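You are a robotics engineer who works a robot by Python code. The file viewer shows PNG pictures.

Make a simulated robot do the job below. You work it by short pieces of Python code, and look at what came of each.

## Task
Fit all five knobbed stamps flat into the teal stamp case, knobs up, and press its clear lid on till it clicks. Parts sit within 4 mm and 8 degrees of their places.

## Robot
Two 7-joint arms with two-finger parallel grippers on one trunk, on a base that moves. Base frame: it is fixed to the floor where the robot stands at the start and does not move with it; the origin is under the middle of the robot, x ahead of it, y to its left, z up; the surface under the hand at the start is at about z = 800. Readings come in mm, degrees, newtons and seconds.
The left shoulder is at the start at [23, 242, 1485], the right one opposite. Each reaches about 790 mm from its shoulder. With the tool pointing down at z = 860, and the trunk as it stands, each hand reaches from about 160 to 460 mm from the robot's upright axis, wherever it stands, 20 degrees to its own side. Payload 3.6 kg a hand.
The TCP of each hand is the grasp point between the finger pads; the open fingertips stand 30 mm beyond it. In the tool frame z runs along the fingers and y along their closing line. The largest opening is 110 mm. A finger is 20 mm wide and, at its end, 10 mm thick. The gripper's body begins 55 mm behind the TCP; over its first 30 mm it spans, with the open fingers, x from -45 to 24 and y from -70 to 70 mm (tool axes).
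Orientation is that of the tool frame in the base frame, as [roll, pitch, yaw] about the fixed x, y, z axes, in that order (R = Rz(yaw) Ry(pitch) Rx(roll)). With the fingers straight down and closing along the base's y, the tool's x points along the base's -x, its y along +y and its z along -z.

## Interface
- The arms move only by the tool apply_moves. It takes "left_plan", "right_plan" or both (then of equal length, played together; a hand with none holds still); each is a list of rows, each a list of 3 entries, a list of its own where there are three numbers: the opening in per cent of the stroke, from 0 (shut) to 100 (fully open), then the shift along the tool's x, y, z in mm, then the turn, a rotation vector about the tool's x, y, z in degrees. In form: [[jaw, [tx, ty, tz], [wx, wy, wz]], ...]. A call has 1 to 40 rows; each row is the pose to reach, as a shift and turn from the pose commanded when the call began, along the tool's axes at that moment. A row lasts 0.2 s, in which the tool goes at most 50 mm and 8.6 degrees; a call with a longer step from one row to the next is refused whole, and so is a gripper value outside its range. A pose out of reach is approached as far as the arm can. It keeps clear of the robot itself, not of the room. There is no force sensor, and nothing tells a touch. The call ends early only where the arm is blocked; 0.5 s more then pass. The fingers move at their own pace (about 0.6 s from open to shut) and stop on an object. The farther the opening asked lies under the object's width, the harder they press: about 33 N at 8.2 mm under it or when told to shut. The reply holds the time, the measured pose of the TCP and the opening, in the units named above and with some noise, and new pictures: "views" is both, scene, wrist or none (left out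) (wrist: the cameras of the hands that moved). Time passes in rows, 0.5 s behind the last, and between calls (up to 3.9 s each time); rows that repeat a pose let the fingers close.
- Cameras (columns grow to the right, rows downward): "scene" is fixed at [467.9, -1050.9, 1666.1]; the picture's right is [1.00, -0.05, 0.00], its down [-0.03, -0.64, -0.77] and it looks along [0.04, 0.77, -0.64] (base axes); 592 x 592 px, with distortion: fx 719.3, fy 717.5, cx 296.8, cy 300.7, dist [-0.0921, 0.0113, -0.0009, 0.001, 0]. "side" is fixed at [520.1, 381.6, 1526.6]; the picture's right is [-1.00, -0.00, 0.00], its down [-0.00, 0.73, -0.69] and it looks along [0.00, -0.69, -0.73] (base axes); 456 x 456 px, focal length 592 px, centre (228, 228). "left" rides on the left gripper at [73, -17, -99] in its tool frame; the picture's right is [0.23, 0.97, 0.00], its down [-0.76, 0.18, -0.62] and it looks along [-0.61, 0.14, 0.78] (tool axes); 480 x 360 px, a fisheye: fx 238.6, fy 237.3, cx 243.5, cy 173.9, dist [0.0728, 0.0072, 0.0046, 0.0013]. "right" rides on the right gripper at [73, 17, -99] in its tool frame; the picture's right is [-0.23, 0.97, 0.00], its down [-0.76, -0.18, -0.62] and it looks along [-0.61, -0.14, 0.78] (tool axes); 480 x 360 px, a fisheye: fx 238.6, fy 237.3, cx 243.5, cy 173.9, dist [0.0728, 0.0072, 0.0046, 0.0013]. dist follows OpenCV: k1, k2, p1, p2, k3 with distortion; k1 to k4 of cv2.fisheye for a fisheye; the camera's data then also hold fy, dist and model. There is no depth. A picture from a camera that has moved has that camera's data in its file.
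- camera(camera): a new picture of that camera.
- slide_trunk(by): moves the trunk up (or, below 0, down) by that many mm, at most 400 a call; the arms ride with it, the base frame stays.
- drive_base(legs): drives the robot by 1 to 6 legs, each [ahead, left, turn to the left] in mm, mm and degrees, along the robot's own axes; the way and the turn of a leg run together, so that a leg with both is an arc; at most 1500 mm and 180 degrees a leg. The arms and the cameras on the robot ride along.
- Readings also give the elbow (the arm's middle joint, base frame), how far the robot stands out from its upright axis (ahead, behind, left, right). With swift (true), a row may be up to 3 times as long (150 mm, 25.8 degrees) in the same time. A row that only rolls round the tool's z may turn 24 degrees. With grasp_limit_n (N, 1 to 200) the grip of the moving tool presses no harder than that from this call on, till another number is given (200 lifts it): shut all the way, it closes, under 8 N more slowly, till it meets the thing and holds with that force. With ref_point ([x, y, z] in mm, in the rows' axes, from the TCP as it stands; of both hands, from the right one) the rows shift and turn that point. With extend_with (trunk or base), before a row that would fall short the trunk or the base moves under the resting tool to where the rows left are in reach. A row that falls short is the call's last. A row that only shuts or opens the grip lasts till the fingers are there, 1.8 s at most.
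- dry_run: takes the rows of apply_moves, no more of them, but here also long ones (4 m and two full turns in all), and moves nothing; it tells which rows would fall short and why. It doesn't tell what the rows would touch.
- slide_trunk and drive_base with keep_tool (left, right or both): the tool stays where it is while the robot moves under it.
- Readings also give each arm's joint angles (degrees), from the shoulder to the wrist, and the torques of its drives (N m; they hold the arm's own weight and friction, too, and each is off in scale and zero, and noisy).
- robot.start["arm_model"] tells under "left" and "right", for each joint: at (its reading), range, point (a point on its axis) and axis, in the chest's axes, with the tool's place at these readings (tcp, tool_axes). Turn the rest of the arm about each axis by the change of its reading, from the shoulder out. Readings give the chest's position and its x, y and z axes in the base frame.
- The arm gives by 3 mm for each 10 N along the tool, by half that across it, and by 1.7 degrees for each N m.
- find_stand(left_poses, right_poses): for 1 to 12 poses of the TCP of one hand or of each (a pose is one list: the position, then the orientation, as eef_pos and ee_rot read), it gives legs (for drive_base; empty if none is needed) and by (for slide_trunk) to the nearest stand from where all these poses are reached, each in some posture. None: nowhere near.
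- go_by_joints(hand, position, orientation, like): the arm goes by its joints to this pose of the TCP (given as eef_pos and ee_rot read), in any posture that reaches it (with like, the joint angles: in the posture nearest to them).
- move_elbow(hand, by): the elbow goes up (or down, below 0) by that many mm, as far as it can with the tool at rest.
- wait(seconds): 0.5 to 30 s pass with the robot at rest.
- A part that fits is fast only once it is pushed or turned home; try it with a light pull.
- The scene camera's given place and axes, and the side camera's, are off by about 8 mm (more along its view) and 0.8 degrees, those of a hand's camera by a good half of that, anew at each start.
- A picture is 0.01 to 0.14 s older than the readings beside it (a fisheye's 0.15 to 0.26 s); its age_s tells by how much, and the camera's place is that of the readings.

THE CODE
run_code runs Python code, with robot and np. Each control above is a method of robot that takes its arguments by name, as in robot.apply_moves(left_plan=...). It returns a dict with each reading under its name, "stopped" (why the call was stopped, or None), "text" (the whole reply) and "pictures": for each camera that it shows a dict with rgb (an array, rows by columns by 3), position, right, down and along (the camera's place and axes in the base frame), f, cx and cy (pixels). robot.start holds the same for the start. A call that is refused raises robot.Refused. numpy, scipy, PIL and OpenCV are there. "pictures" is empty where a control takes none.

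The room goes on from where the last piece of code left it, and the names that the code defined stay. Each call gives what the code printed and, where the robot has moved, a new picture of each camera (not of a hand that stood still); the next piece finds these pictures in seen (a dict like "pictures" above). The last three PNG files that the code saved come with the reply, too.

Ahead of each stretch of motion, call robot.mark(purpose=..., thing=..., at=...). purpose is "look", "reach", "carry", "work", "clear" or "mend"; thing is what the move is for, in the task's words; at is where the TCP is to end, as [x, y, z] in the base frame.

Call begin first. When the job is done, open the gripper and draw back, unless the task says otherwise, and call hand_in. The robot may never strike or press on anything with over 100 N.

Request:
begin()

```text
The code runs in /workdir/runs/start0.
t: 0.0
left_eef_pos: [348.7, 13.3, 1133.8]
left_ee_rot: [179.9, 0.0, 179.9]
left_opening: 109.8
left_joint angles: [59.2, 15.4, -84.3, 100.6, 96.9, -112.9, 120.1]
left_joint torques: [12.48, -1.34, 4.61, 4.15, -0.05, -0.04, 0.18]
left_elbow: [288.6, 296.5, 1326.6]
right_eef_pos: [366.4, -359.1, 1098.9]
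right_ee_rot: [-180.0, 0.0, -180.0]
right_opening: 109.9
right_joint angles: [12.4, 2.0, 20.1, 104.7, 108.3, 158.6, 89.6]
right_joint torques: [9.98, 2.36, 0.09, 6.07, -0.02, 0.02, 0.02]
right_elbow: [114.4, -262.3, 1183.5]
trunk travel left (down, up): [-599.0, 165.0]
robot x, y, heading: [-0.8, 0.3, -0.2]
stands out: [413.0, 281.0, 351.0, 429.0]
chest position: [3.9, 0.2, 1484.6]
chest axes: [[1.0, 0.0, -0.0075], [0.0, 1.0, 0.0001], [0.0075, -0.0001, 1.0]]
at 0 s; pictures: scene, right, left, side
```

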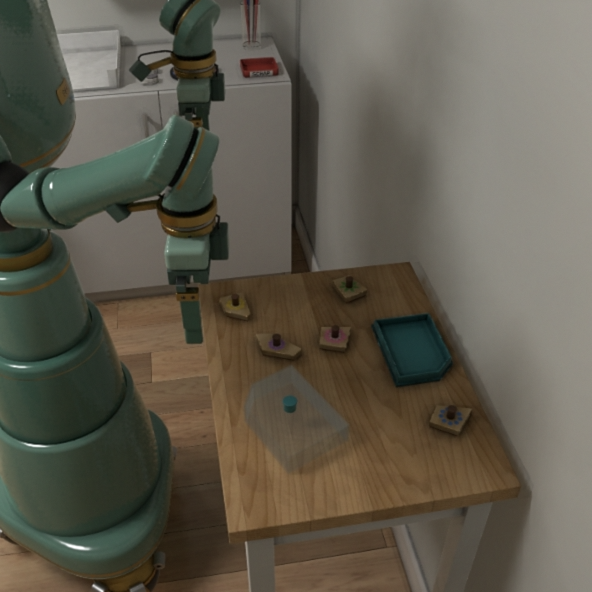

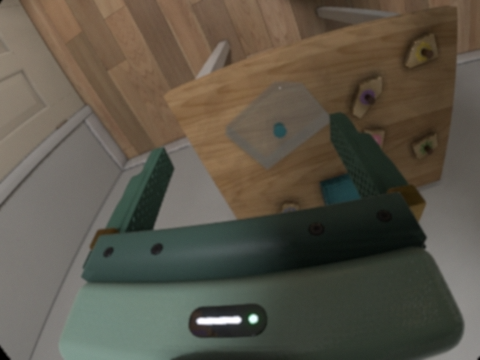

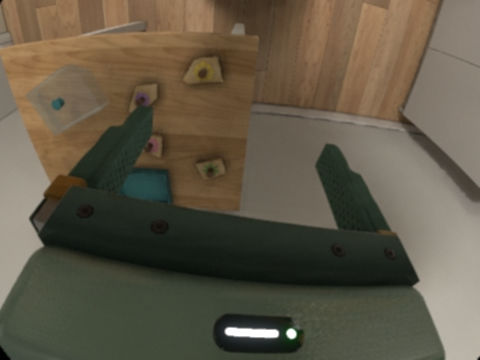

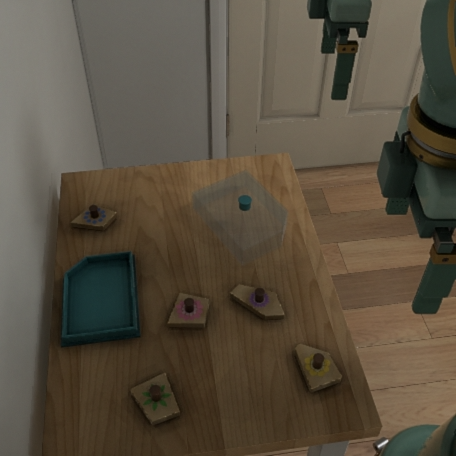

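```python
import cv2, json
from PIL import Image
S=robot.start
print(S.keys())
for k,v in S['pictures'].items():
    print(k,{a:(b if a!='rgb' else b.shape) for a,b in v.items()})
print(S['arm_model'])
print(S['text'])
def save(name,rgb,box=None,s=4,gain=1.0):
    im=rgb
    if box is not None:
        x0,y0,x1,y1=box; im=im[y0:y1,x0:x1]
    im=np.clip(im.astype(float)*gain,0,255).astype(np.uint8)
    im=cv2.resize(im,None,fx=s,fy=s,interpolation=cv2.INTER_CUBIC)
    Image.fromarray(im).save(name)
save('a.png',S['pictures']['scene']['rgb'],(190,250,530,550),3,1.4)
save('b.png',S['pictures']['side']['rgb'],(30,140,390,456),3,1.6)
```

```text
dict_keys(['stopped', 'text', 't', 'left_eef_pos', 'left_ee_rot', 'left_opening', 'left_joint angles', 'left_joint torques', 'left_elbow', 'right_eef_pos', 'right_ee_rot', 'right_opening', 'right_joint angles', 'right_joint torques', 'right_elbow', 'trunk travel left (down, up)', 'robot x, y, heading', 'stands out', 'chest position', 'chest axes', 'pictures', 'arm_model'])
scene {'position': array([  467.9, -1050.9,  1666.1]), 'right': array([ 0.9988, -0.0483,  0.    ]), 'down': array([-0.0309, -0.6397, -0.768 ]), 'along': array([ 0.0371,  0.7671, -0.6405]), 'f': 719.3, 'cx': 296.8, 'cy': 300.7, 'fy': 717.5, 'dist': array([-0.0921,  0.0113, -0.0009,  0.001 ,  0.    ]), 'model': 'radial', 'age_s': 0.029, 'rgb': (592, 592, 3)}
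right {'position': array([ 293.7, -342. , 1197.9]), 'right': array([0.2266, 0.974 , 0.0014]), 'down': array([ 0.7613, -0.178 ,  0.6234]), 'along': array([ 0.6075, -0.1402, -0.7819]), 'f': 238.6, 'cx': 243.5, 'cy': 173.9, 'fy': 237.3, 'dist': array([0.0728, 0.0072, 0.0046, 0.0013]), 'model': 'fisheye', 'age_s': 0.196, 'rgb': (360, 480, 3)}
left {'position': array([ 275.2,   -3.1, 1232.4]), 'right': array([-2.274e-01,  9.738e-01,  1.000e-04]), 'down': array([0.7619, 0.1778, 0.6228]), 'along': array([ 0.6065,  0.1417, -0.7824]), 'f': 238.6, 'cx': 243.5, 'cy': 173.9, 'fy': 237.3, 'dist': array([0.0728, 0.0072, 0.0046, 0.0013]), 'model': 'fisheye', 'age_s': 0.211, 'rgb': (360, 480, 3)}
side {'position': array([ 520.1,  381.6, 1526.6]), 'right': array([-1.    , -0.0036,  0.    ]), 'down': array([-0.0026,  0.7261, -0.6876]), 'along': array([ 0.0025, -0.6876, -0.7261]), 'f': 591.8, 'cx': 228.0, 'cy': 228.0, 'age_s': 0.041, 'rgb': (456, 456, 3)}
{'left': {'at': [59.18, 15.37, -84.3, 100.57, 96.93, -112.87, 120.09], 'range': [[-66.0, 170.0], [-23.0, 147.0], [-147.0, 147.0], [2.0, 144.0], [-164.0, 164.0], [-164.0, 164.0], [-172.0, 172.0]], 'point': [[19.5, 173.8, 0.2], [19.5, 241.8, 0.2], [97.0, 266.6, -46.0], [286.0, 296.5, -155.3], [322.3, 207.6, -165.8], [346.0, 13.3, -157.6], [346.4, 13.4, -212.6]], 'axis': [[0.0, -1.0, 0.0001], [0.512, 0.0001, 0.859], [-0.8283, -0.265, 0.4937], [-0.4869, -0.0958, -0.8682], [-0.1206, 0.9918, -0.0418], [-0.7531, 0.4335, 0.4949], [-0.0072, -0.0004, 1.0]], 'slides': [False, False, False, False, False, False, False], 'tcp': [347.3, 13.4, -347.6], 'tool_axes': [[-1.0, -0.0006, -0.0072], [-0.0006, 1.0, 0.0004], [0.0072, 0.0004, -1.0]]}, 'right': {'at': [12.37, 2.05, 20.06, 104.69, 108.29, 158.57, 89.57], 'range': [[-66.0, 170.0], [-23.0, 147.0], [-147.0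, 147.0], [2.0, 144.0], [-164.0, 164.0], [-164.0, 164.0], [-172.0, 172.0]], 'point': [[19.5, -173.6, 0.3], [19.5, -241.6, 0.3], [39.6, -244.9, -91.1], [113.1, -262.8, -298.0], [202.4, -296.0, -282.1], [365.1, -359.2, -193.2], [365.5, -359.1, -248.2]], 'axis': [[0.0, -1.0, 0.0001], [-0.9767, 0.0, -0.2146], [0.2145, -0.0358, -0.9761], [-0.3422, -0.9388, -0.0407], [0.8306, -0.3224, 0.4541], [0.8697, -0.0061, -0.4936], [0.0076, 0.0003, -1.0]], 'slides': [False, False, False, False, False, False, False], 'tcp': [366.5, -359.1, -383.2], 'tool_axes': [[-1.0, -0.0003, -0.0076], [-0.0003, 1.0, 0.0003], [0.0076, 0.0003, -1.0]]}}
t: 0.0
left_eef_pos: [348.7, 13.3, 1133.8]
left_ee_rot: [179.9, 0.0, 179.9]
left_opening: 109.8
left_joint angles: [59.2, 15.4, -84.3, 100.6, 96.9, -112.9, 120.1]
left_joint torques: [12.48, -1.34, 4.61, 4.15, -0.05, -0.04, 0.18]
left_elbow: [288.6, 296.5, 1326.6]
right_eef_pos: [366.4, -359.1, 1098.9]
right_ee_rot: [-180.0, 0.0, -180.0]
right_opening: 109.9
right_joint angles: [12.4, 2.0, 20.1, 104.7, 108.3, 158.6, 89.6]
right_joint torques: [9.98, 2.36, 0.09, 6.07, -0.02, 0.02, 0.02]
right_elbow: [114.4, -262.3, 1183.5]
trunk travel left (down, up): [-599.0, 165.0]
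robot x, y, heading: [-0.8, 0.3, -0.2]
stands out: [413.0, 281.0, 351.0, 429.0]
chest position: [3.9, 0.2, 1484.6]
chest axes: [[1.0, 0.0, -0.0075], [0.0, 1.0, 0.0001], [0.0075, -0.0001, 1.0]]
at 0 s; pictures: a.png, b.png
```

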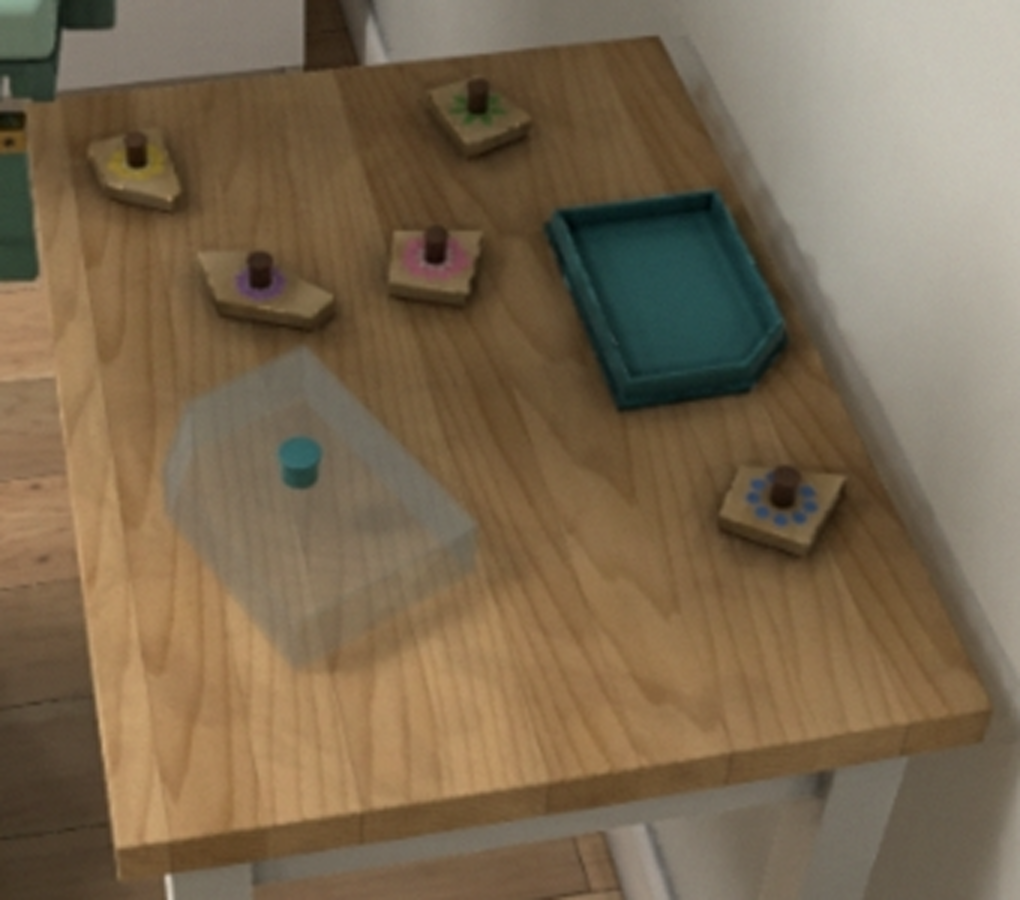

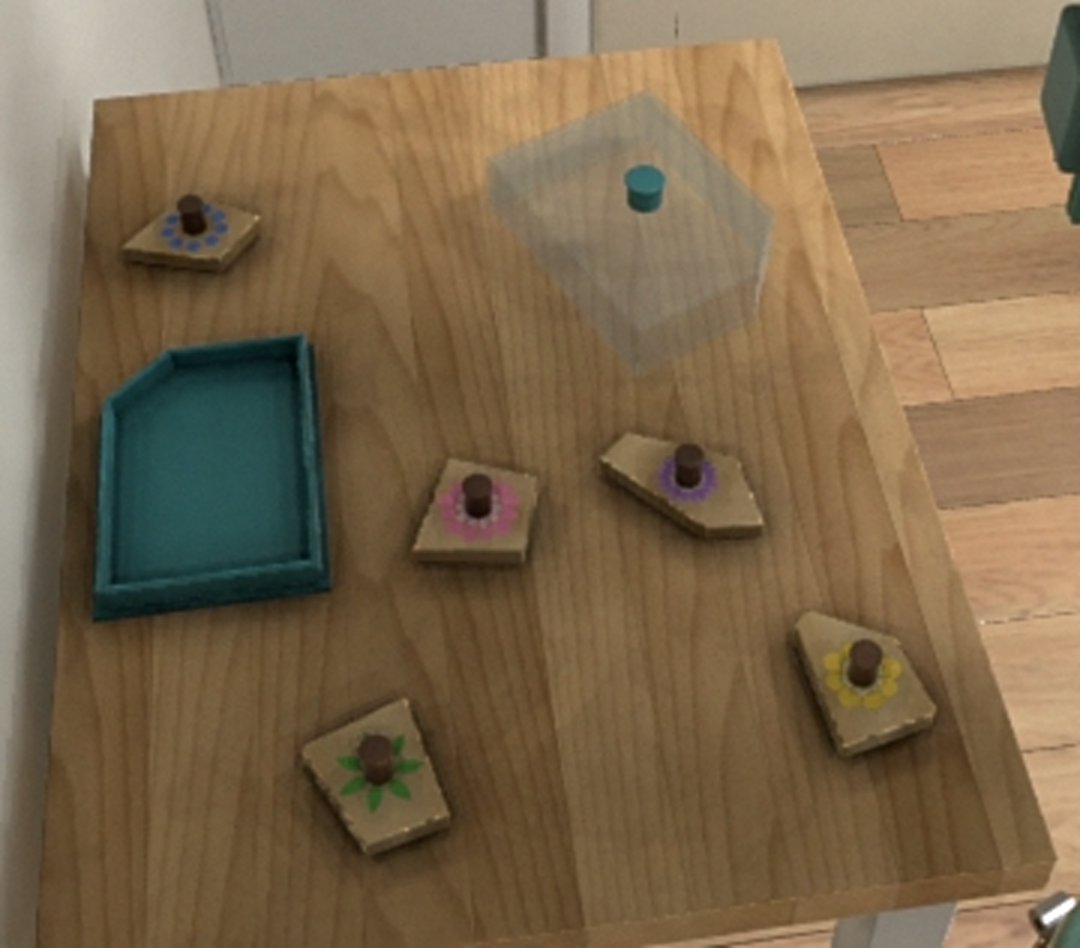

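```python
import time, pickle
def grab(cam,n=8):
    ims=[];P=None
    for i in range(n):
        r=robot.camera(camera=cam)
        P=r['pictures'][cam]; ims.append(P['rgb'].astype(np.float32))
    Q=dict(P); Q['rgb']=np.mean(ims,0); Q['r']={k:v for k,v in r.items() if k!='pictures'}
    Q['std']=float(np.std(ims,0).mean())
    return Q
t0=time.time()
C0={c:grab(c,12) for c in ['scene','side','left','right']}
print(time.time()-t0, {c:(C0[c]['std'],C0[c]['r'].get('t')) for c in C0})
print(C0['left']['r'])
save('a.png',C0['side']['rgb'],(50,190,230,430),5,1.7)
save('b.png',C0['side']['rgb'],(180,160,360,400),5,1.7)
save('c.png',C0['left']['rgb'],(0,20,280,220),4,1.5)
```

```text
26.0668728351593 {'scene': (0.7161041498184204, None), 'side': (0.7165282368659973, None), 'left': (2.9288015365600586, None), 'right': (3.6228954792022705, None)}
{'stopped': None, 'text': 'taken', 'taken': ''}
at 0 s; pictures: a.png, b.png, c.png
```

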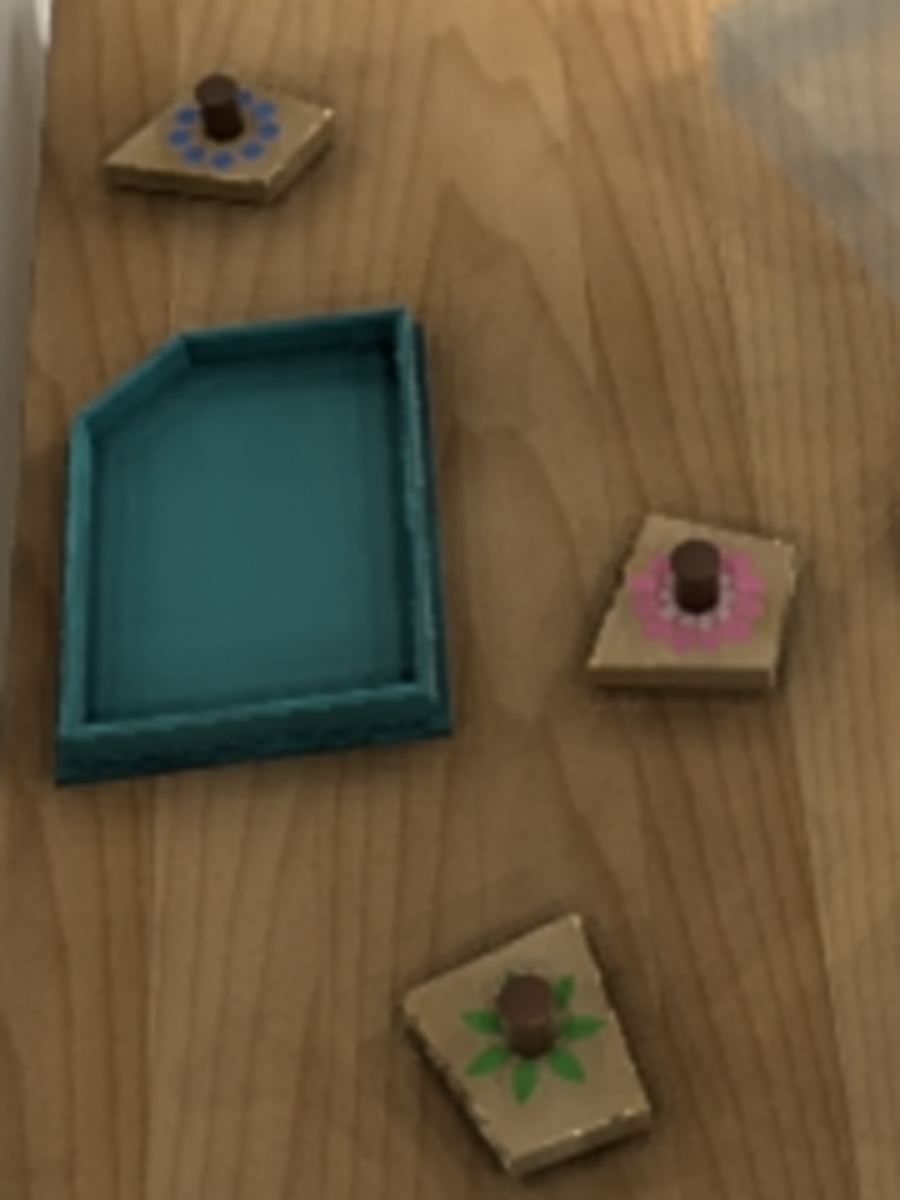

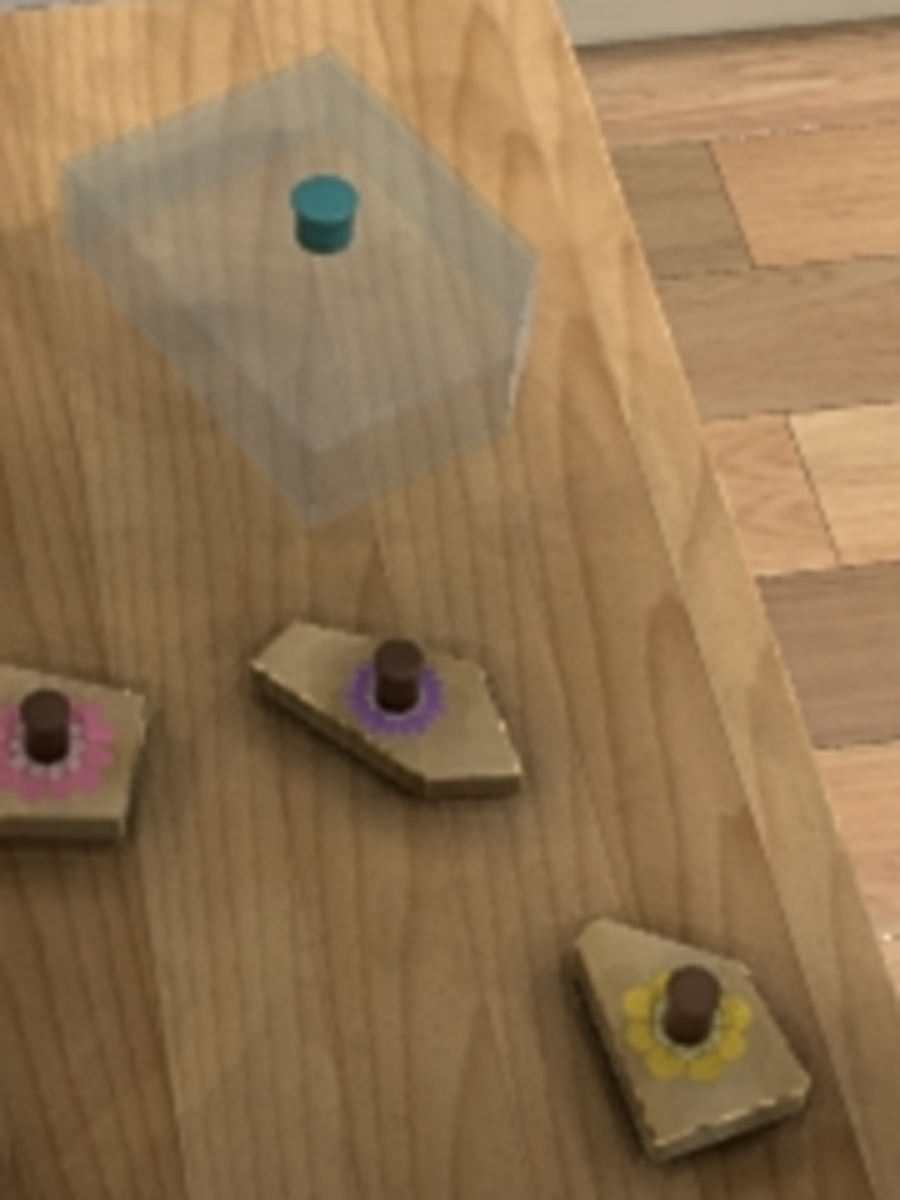

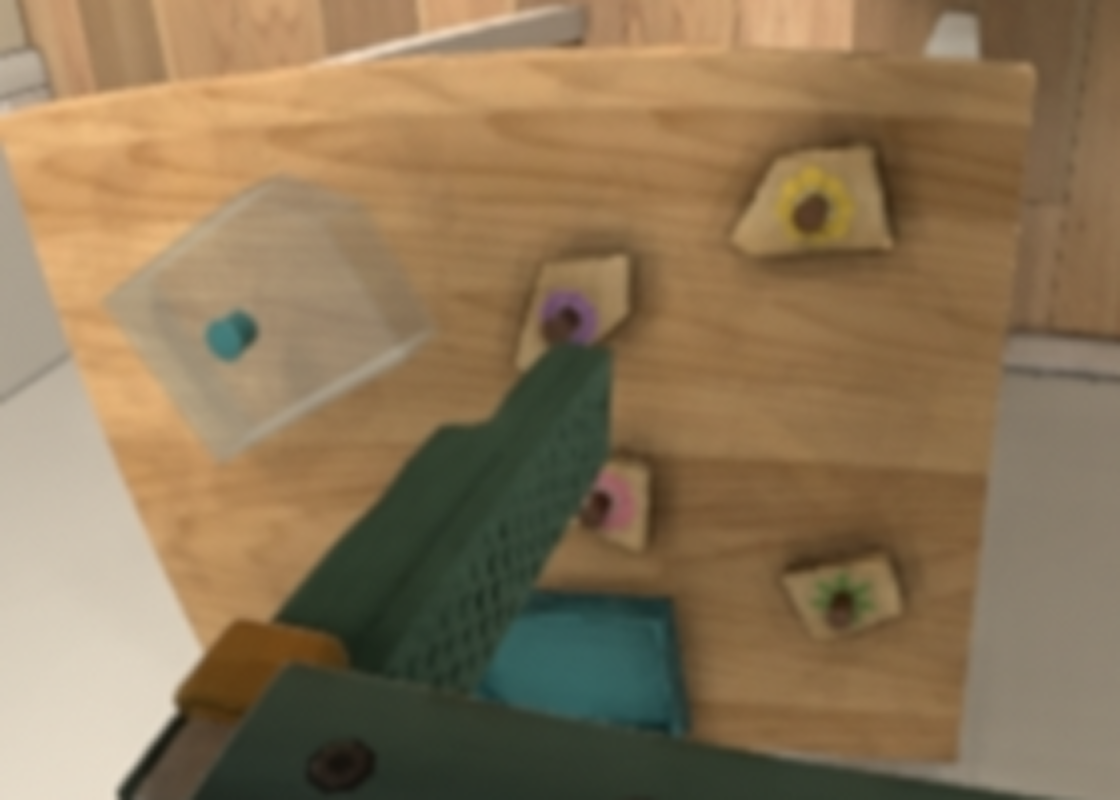

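```python
from scipy.spatial.transform import Rotation as Rot
from scipy.optimize import least_squares
def camR(P): 
    R=np.array([P['right'],P['down'],P['along']],float)
    U,_,Vt=np.linalg.svd(R); return U@Vt
def proj(P,X):
    X=np.asarray(X,float); sh=X.shape[:-1]; X=X.reshape(-1,3)
    c=(X-np.asarray(P['position']))@camR(P).T
    fx=P['f']; fy=P.get('fy',fx); m=P.get('model')
    if m=='fisheye':
        r=np.hypot(c[:,0],c[:,1])+1e-12; th=np.arctan2(r,c[:,2]); k=P['dist']
        td=th*(1+k[0]*th**2+k[1]*th**4+k[2]*th**6+k[3]*th**8)
        x=c[:,0]/r*td; y=c[:,1]/r*td
    else:
        x=c[:,0]/c[:,2]; y=c[:,1]/c[:,2]
        if m=='radial':
            k1,k2,p1,p2,k3=P['dist']; r2=x*x+y*y; f=1+k1*r2+k2*r2**2+k3*r2**3
            x,y=x*f+2*p1*x*y+p2*(r2+2*x*x), y*f+p1*(r2+2*y*y)+2*p2*x*y
    return np.stack([fx*x+P['cx'],fy*y+P['cy']],-1).reshape(sh+(2,))
def ray(P,uv):
    uv=np.asarray(uv,float).reshape(-1,2); fx=P['f']; fy=P.get('fy',fx); m=P.get('model')
    K=np.array([[fx,0,P['cx']],[0,fy,P['cy']],[0,0,1]])
    if m=='fisheye':
        x=(uv[:,0]-P['cx'])/fx; y=(uv[:,1]-P['cy'])/fy; td=np.hypot(x,y)+1e-12; th=td.copy(); k=P['dist']
        for _ in range(20):
            th=th-(th*(1+k[0]*th**2+k[1]*th**4+k[2]*th**6+k[3]*th**8)-td)/(1+3*k[0]*th**2+5*k[1]*th**4+7*k[2]*th**6+9*k[3]*th**8)
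        d=np.stack([x/td*np.sin(th),y/td*np.sin(th),np.cos(th)],-1)
    else:
        if m=='radial': n=cv2.undistortPoints(uv.reshape(-1,1,2),K,np.array(P['dist'])).reshape(-1,2)
        else: n=(uv-[P['cx'],P['cy']])/fx
        d=np.c_[n,np.ones(len(n))]; d/=np.linalg.norm(d,axis=1)[:,None]
    return d@camR(P)
def onz(P,uv,z):
    d=ray(P,uv); p=np.asarray(P['position'],float); t=(z-p[2])/d[:,2]; return p+d*t[:,None]
def tri(obs):
    A=np.zeros((3,3));b=np.zeros(3)
    for P,uv in obs:
        d=ray(P,uv)[0]; M=np.eye(3)-np.outer(d,d); A+=M; b+=M@np.asarray(P['position'])
    X=np.linalg.solve(A,b); return X,[np.round(proj(P,X)-uv,1) for P,uv in obs]
def rect(P,z,xr,yr,s=2.0):
    # top view: columns = +x, rows = -y
    xs=np.arange(xr[0],xr[1],1/s); ys=np.arange(yr[1],yr[0],-1/s)
    X,Y=np.meshgrid(xs,ys); uv=proj(P,np.stack([X,Y,np.full_like(X,z)],-1)).astype(np.float32)
    return cv2.remap(np.asarray(P['rgb'],np.float32),uv[...,0],uv[...,1],cv2.INTER_CUBIC)
def u8(im,g=1.0): return np.clip(np.asarray(im,float)*g,0,255).astype(np.uint8)
def grid(im,xr,yr,s,step=50):
    im=np.ascontiguousarray(im)
    for x in range(int(np.ceil(xr[0]/step)*step),int(xr[1]),step):
        c=int(round((x-xr[0])*s)); cv2.line(im,(c,0),(c,10),(255,255,255),1); cv2.putText(im,str(x),(c+2,22),0,0.4,(255,255,255),1)
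    for y in range(int(np.ceil(yr[0]/step)*step),int(yr[1]),step):
        r=int(round((yr[1]-y)*s)); cv2.line(im,(0,r),(10,r),(255,255,255),1); cv2.putText(im,str(y),(12,r+4),0,0.4,(255,255,255),1)
    return im
def sc(p): return ((p[0]+.5)/3-.5+190,(p[1]+.5)/3-.5+250)
def sd(p): return ((p[0]+.5)/3-.5+30,(p[1]+.5)/3-.5+140)
for n,a,b in [('yel',(136,137),(865,652)),('pur',(260,260),(688,455)),('pink',(436,234),(477,486)),('green',(478,85),(376,749)),('blue',(785,475),(190,205)),('lid',(299,450),(644,180)),('pinkcorner',(483,231),(413,548)),('casec',(618,408),(313,345))]:
    print(n,tri([(C0['scene'],sc(a)),(C0['side'],sd(b))]))
xr=(350,800);yr=(-480,80)
for c,n in [('side','a.png'),('scene','b.png'),('left','c.png')]:
    Image.fromarray(grid(u8(rect(C0[c],812,xr,yr,2),1.6),xr,yr,2)).save(n)
```

```text
yel (array([403.08521524, -35.96357879, 836.21085716]), [array([-0.7, -0.1]), array([-1.,  0.])])
pur (array([ 476.62864836, -147.1263425 ,  833.55016013]), [array([-0., -0.]), array([-0., -0.])])
pink (array([ 578.74924982, -128.81555111,  832.59491358]), [array([ 0., -0.]), array([0., 0.])])
green (array([616.37410619,   9.65791487, 832.25451484]), [array([-0.6,  0.1]), array([-0.9, -0.1])])
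blue (array([ 745.15481304, -321.04386339,  831.37734208]), [array([ 1.9, -0.5]), array([1.8, 0.4])])
lid (array([ 494.0785604 , -315.55149108,  857.63996405]), [array([ 1.3, -0. ]), array([1.2, 0. ])])
pinkcorner (array([ 609.33800673, -106.17969687,  813.29917647]), [array([ 0., -0.]), array([0., 0.])])
casec (array([ 671.92593418, -243.23926342,  803.10996053]), [array([ 1.3, -0.2]), array([1.3, 0.2])])
at 0 s; pictures: a.png, b.png, c.png
```

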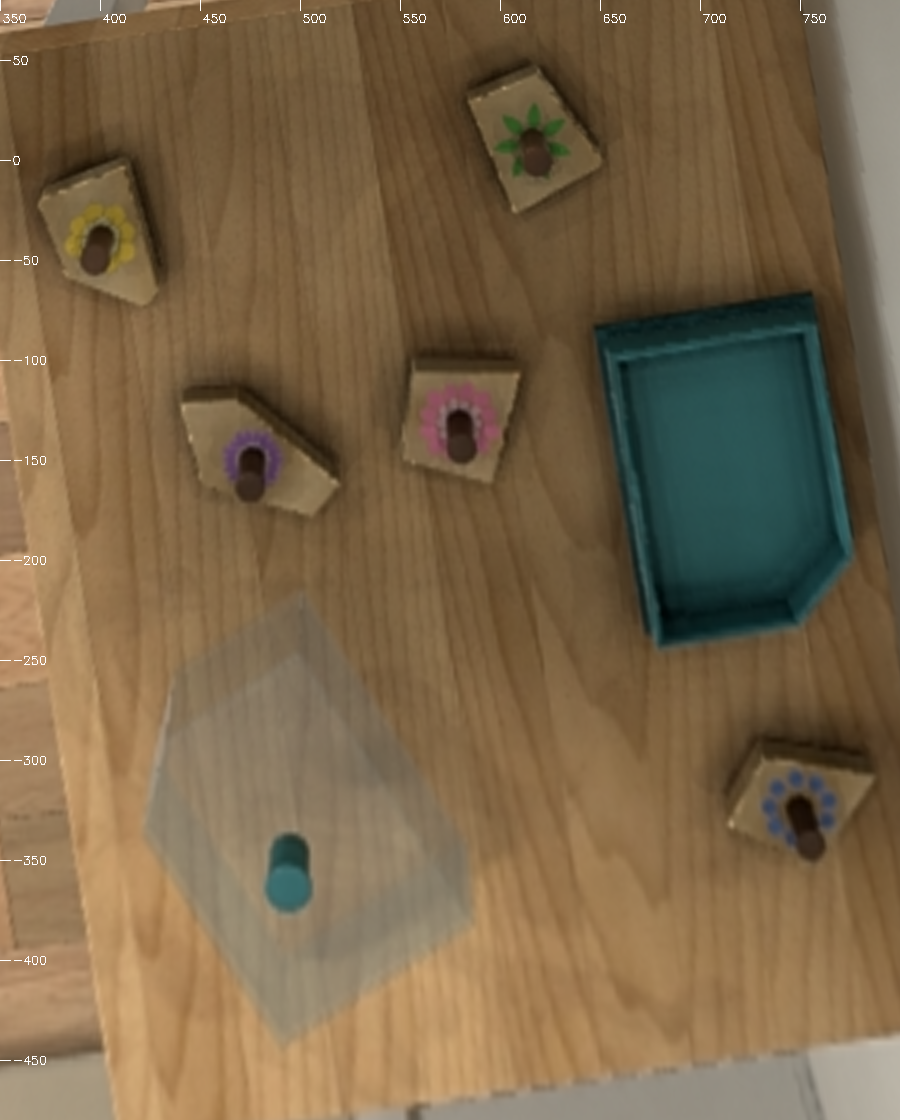

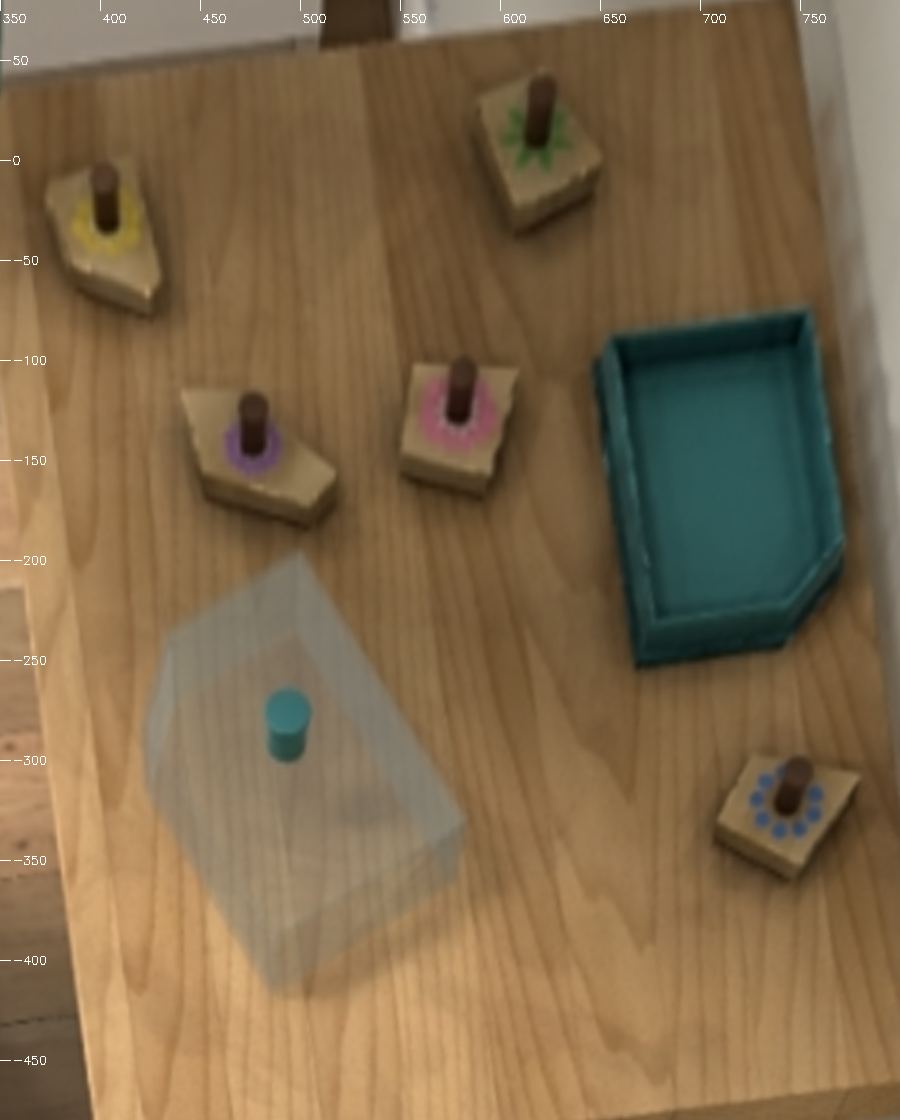

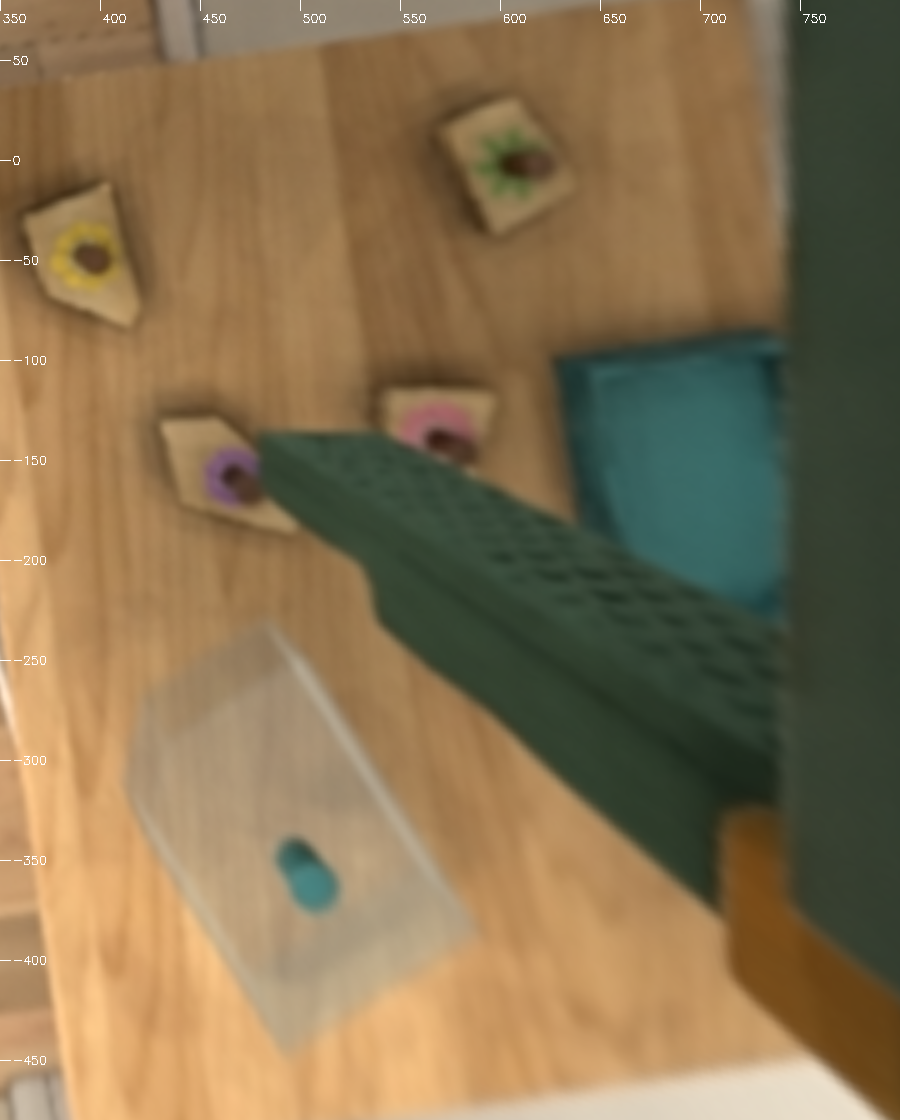

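```python
cen={'yellow':(402,-37),'green':(617,8),'pink':(579,-131),'purple':(478,-148),'blue':(749,-324)}
poly0={'yellow':[(371,-20),(383,-58.5),(423,-72.5),(429,-66),(414,-2.5)],
'green':[(585,30),(608,-26),(651,0),(619,44)],
'pink':[(556.5,-106),(551.5,-151),(595.5,-161.5),(610,-106)],
'purple':[(441.5,-121.5),(450.5,-160.5),(505.5,-178.5),(519,-162),(469,-120)],
'blue':[(731.5,-296),(714,-332.5),(752,-351),(787.5,-306)]}
def desc(p):
    p=np.array(p,float); e=np.roll(p,-1,0)-p; L=np.linalg.norm(e,axis=1); a=np.degrees(np.arctan2(e[:,1],e[:,0]))
    ang=180-((a-np.roll(a,1))%360); A=0.5*np.sum(p[:,0]*np.roll(p[:,1],-1)-p[:,1]*np.roll(p[:,0],-1))
    return 'L',L.round(1).tolist(),'ang',ang.round(1).tolist(),'dir',a.round(1).tolist(),'A',round(A)
for k,p in poly0.items(): print(k,desc(p))
for c,n in [('side','a.png'),('scene','b.png')]:
    T=[]
    for k,(x,y) in cen.items():
        xr=(x-48,x+48);yr=(y-48,y+48)
        T.append(grid(u8(rect(C0[c],812,xr,yr,5),1.7),xr,yr,5,20))
    T.append(np.zeros_like(T[0]))
    Image.fromarray(np.vstack([np.hstack(T[:3]),np.hstack(T[3:])])).save(n)
save('c.png',C0['scene']['rgb'],(360,300,470,400),10,2.0)
```

```text
yellow ('L', [40.3, 42.4, 8.8, 65.2, 46.4], 'ang', [94.8, 126.6, 113.4, 124.0, 81.1], 'dir', [-72.7, -19.3, 47.3, 103.3, -157.9], 'A', 2509)
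green ('L', [60.5, 50.2, 54.4, 36.8], 'ang', [90.1, 81.2, 85.1, 103.6], 'dir', [-67.7, 31.2, 126.0, -157.6], 'A', 2475)
pink ('L', [45.3, 45.2, 57.4, 53.5], 'ang', [96.3, 97.1, 91.2, 75.4], 'dir', [-96.3, -13.4, 75.4, 180.0], 'A', 2501)
purple ('L', [40.0, 57.9, 21.3, 65.3, 27.5], 'ang', [80.1, 121.1, 111.2, 90.7, 136.8], 'dir', [-77.0, -18.1, 50.7, 140.0, -176.9], 'A', 2519)
blue ('L', [40.5, 42.3, 57.3, 56.9], 'ang', [105.5, 90.3, 102.3, 61.9], 'dir', [-115.6, -26.0, 51.7, 169.9], 'A', 2293)
at 0 s; pictures: a.png, b.png, c.png
```

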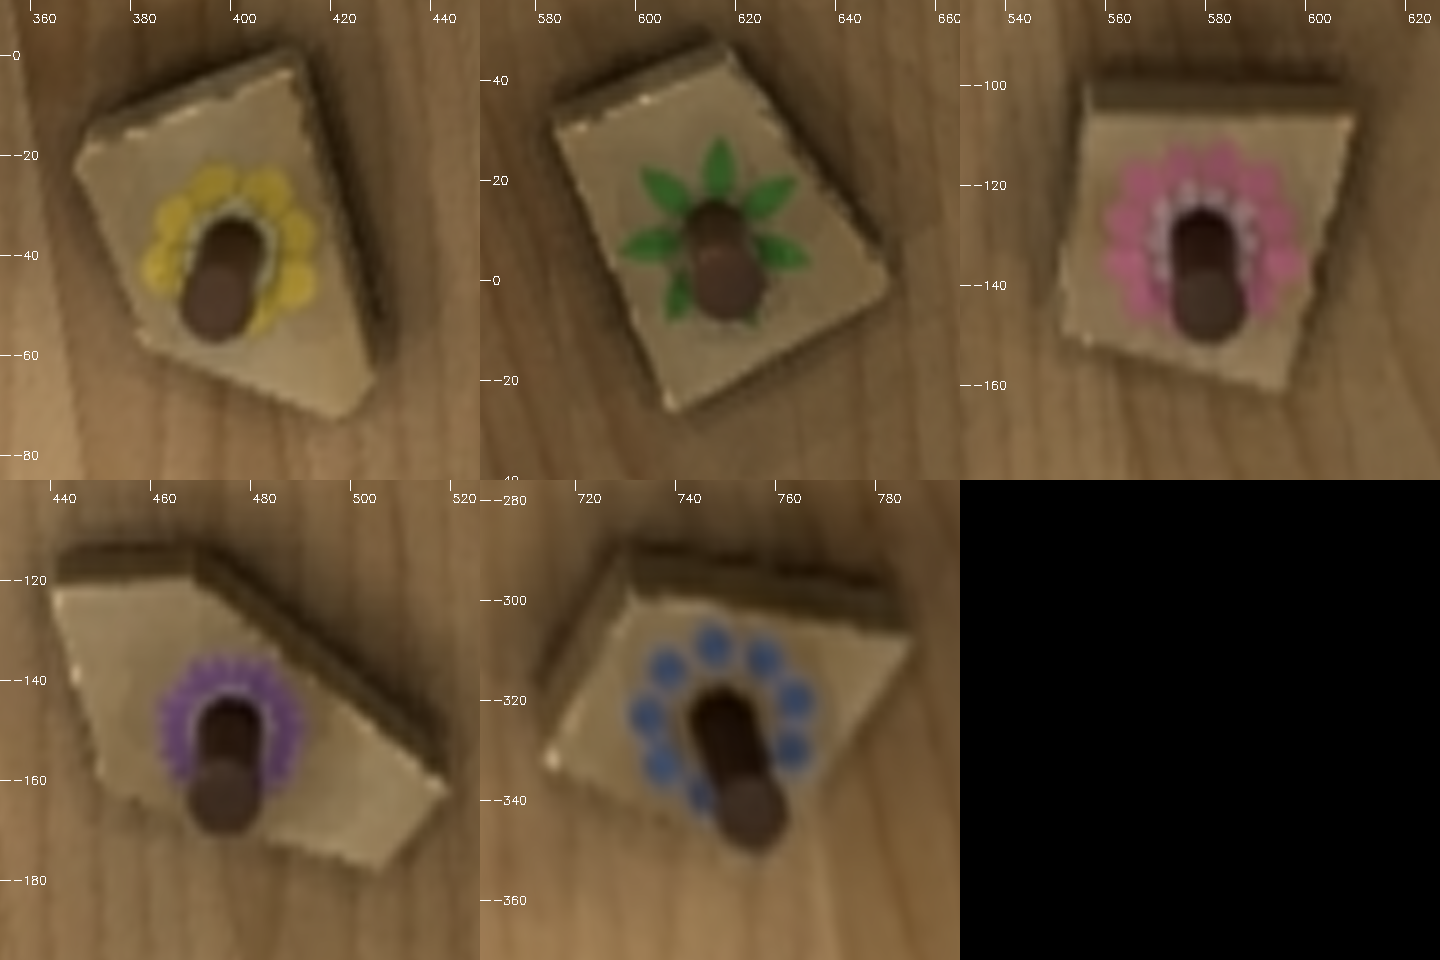

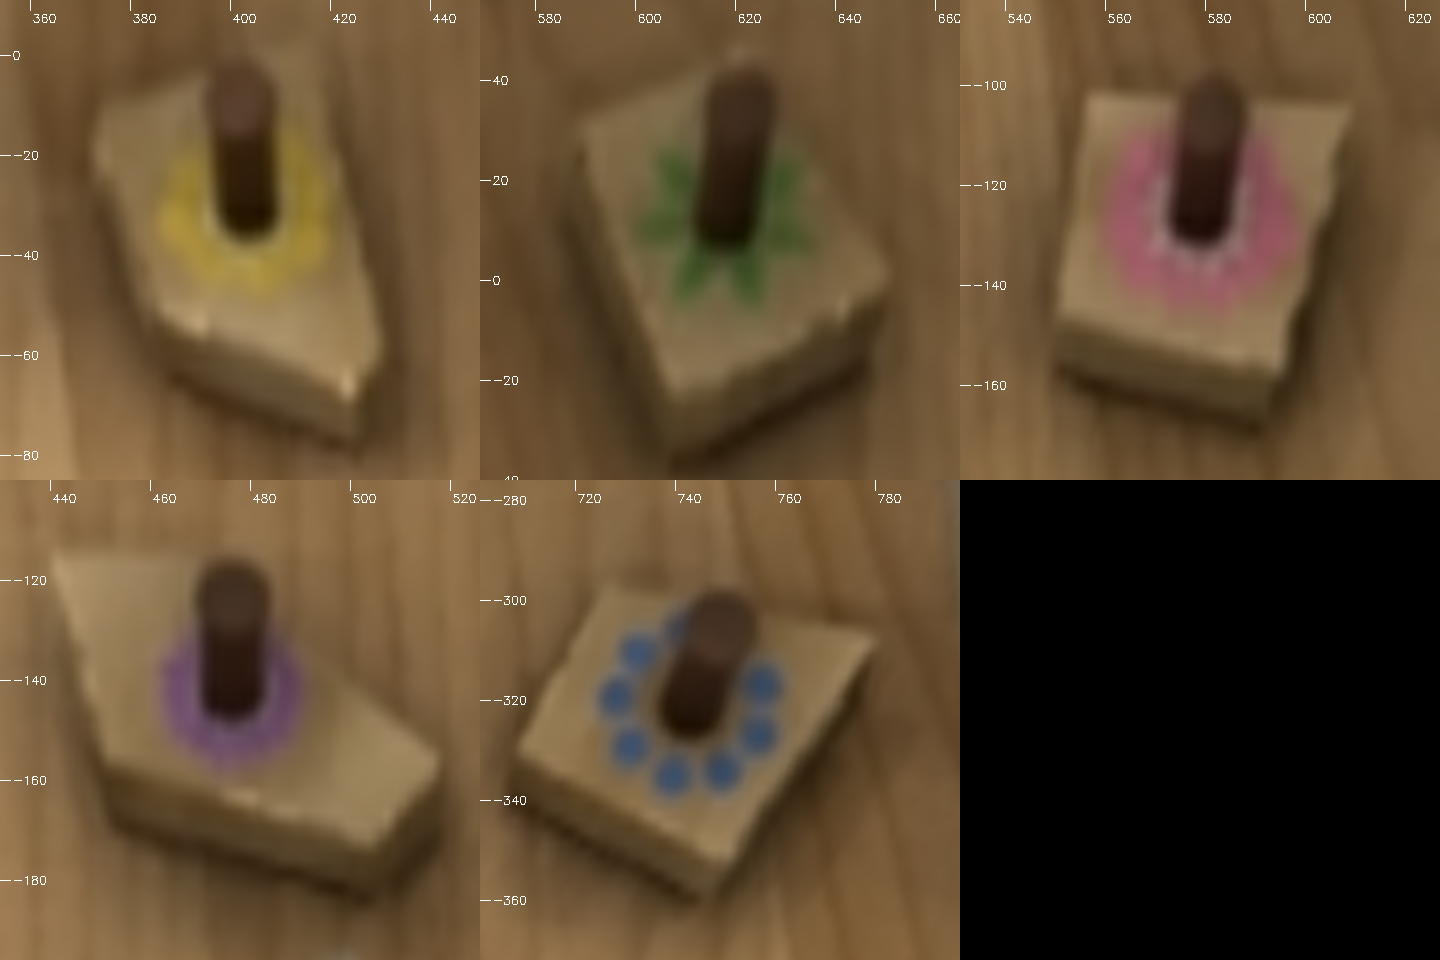

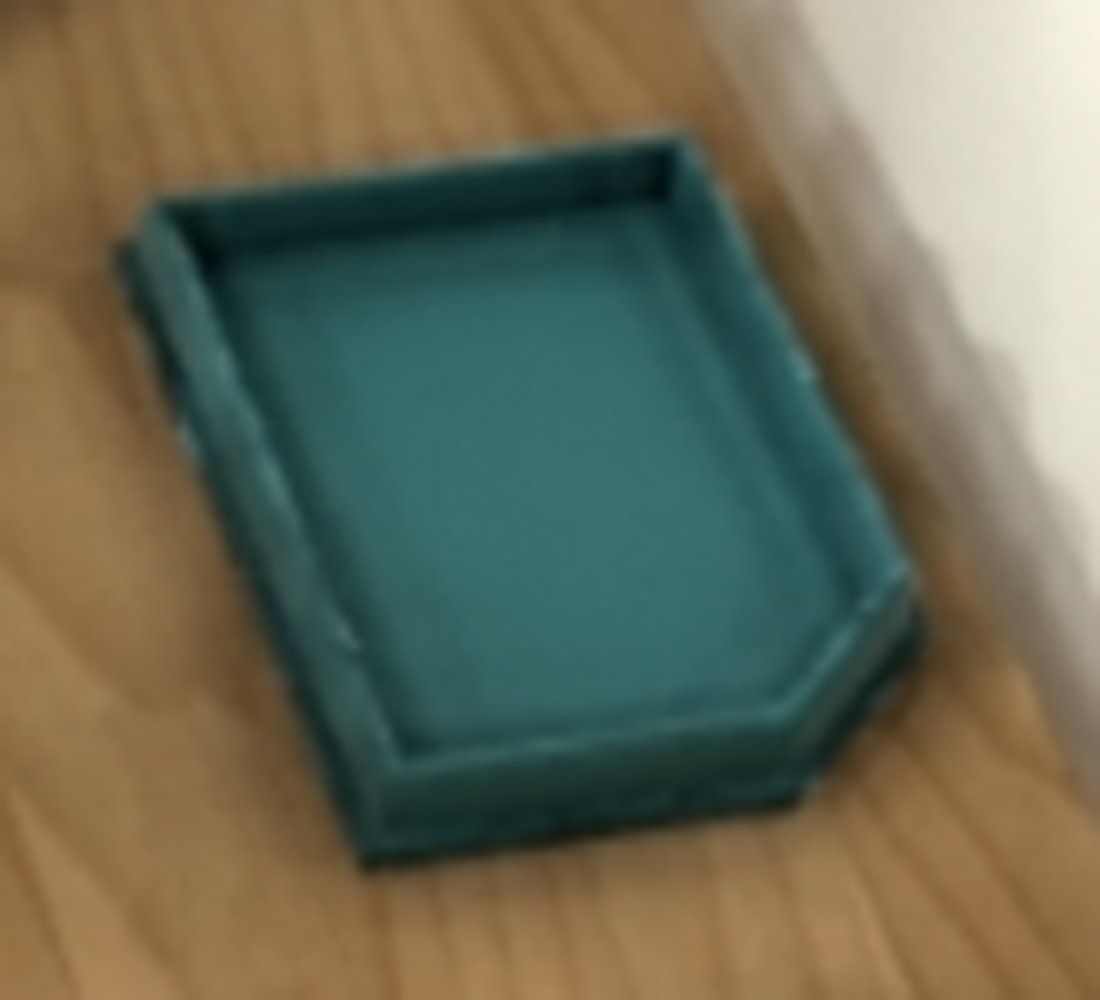

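```python
def T_of(pos,rpy):
    return np.asarray(pos,float),Rot.from_euler('xyz',rpy,degrees=True).as_matrix()
def tips(op):
    return np.array([[x,s*(op/2+t),30] for s in (-1,1) for x in (-10,10) for t in (0,10)],float)
def mark(rgb,pts,box,s,gain=1.5,col=(255,0,0),lines=()):
    x0,y0,x1,y1=box
    im=cv2.resize(u8(rgb[y0:y1,x0:x1],gain),None,fx=s,fy=s,interpolation=cv2.INTER_CUBIC)
    f=lambda p:(int(round(((p[0]-x0+.5)*s-.5)*16)),int(round(((p[1]-y0+.5)*s-.5)*16)))
    for p in pts: cv2.circle(im,f(p),32,col,-1,cv2.LINE_AA,4)
    for L in lines:
        for a,b in zip(L[:-1],L[1:]): cv2.line(im,f(a),f(b),col,1,cv2.LINE_AA,4)
    return im
W={}
for h in ['left','right']:
    p,R=T_of(S[h+'_eef_pos'],S[h+'_ee_rot']); W[h]=p+tips(109.9)@R.T
Image.fromarray(mark(C0['right']['rgb'],proj(C0['right'],W['right']),(80,0,480,270),4,1.8)).save('a.png')
Image.fromarray(np.hstack([mark(C0['side']['rgb'],proj(C0['side'],np.vstack([W['right'],W['left']])),(296,0,456,330),3,2.0),mark(C0['scene']['rgb'],proj(C0['scene'],np.vstack([W['right'],W['left']])),(90,40,250,370),3,2.0)])).save('b.png')
save('c.png',C0['scene']['rgb'],(0,200,592,592),2.5,1.5)
```

```text
at 0 s; pictures: a.png, b.png, c.png
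```

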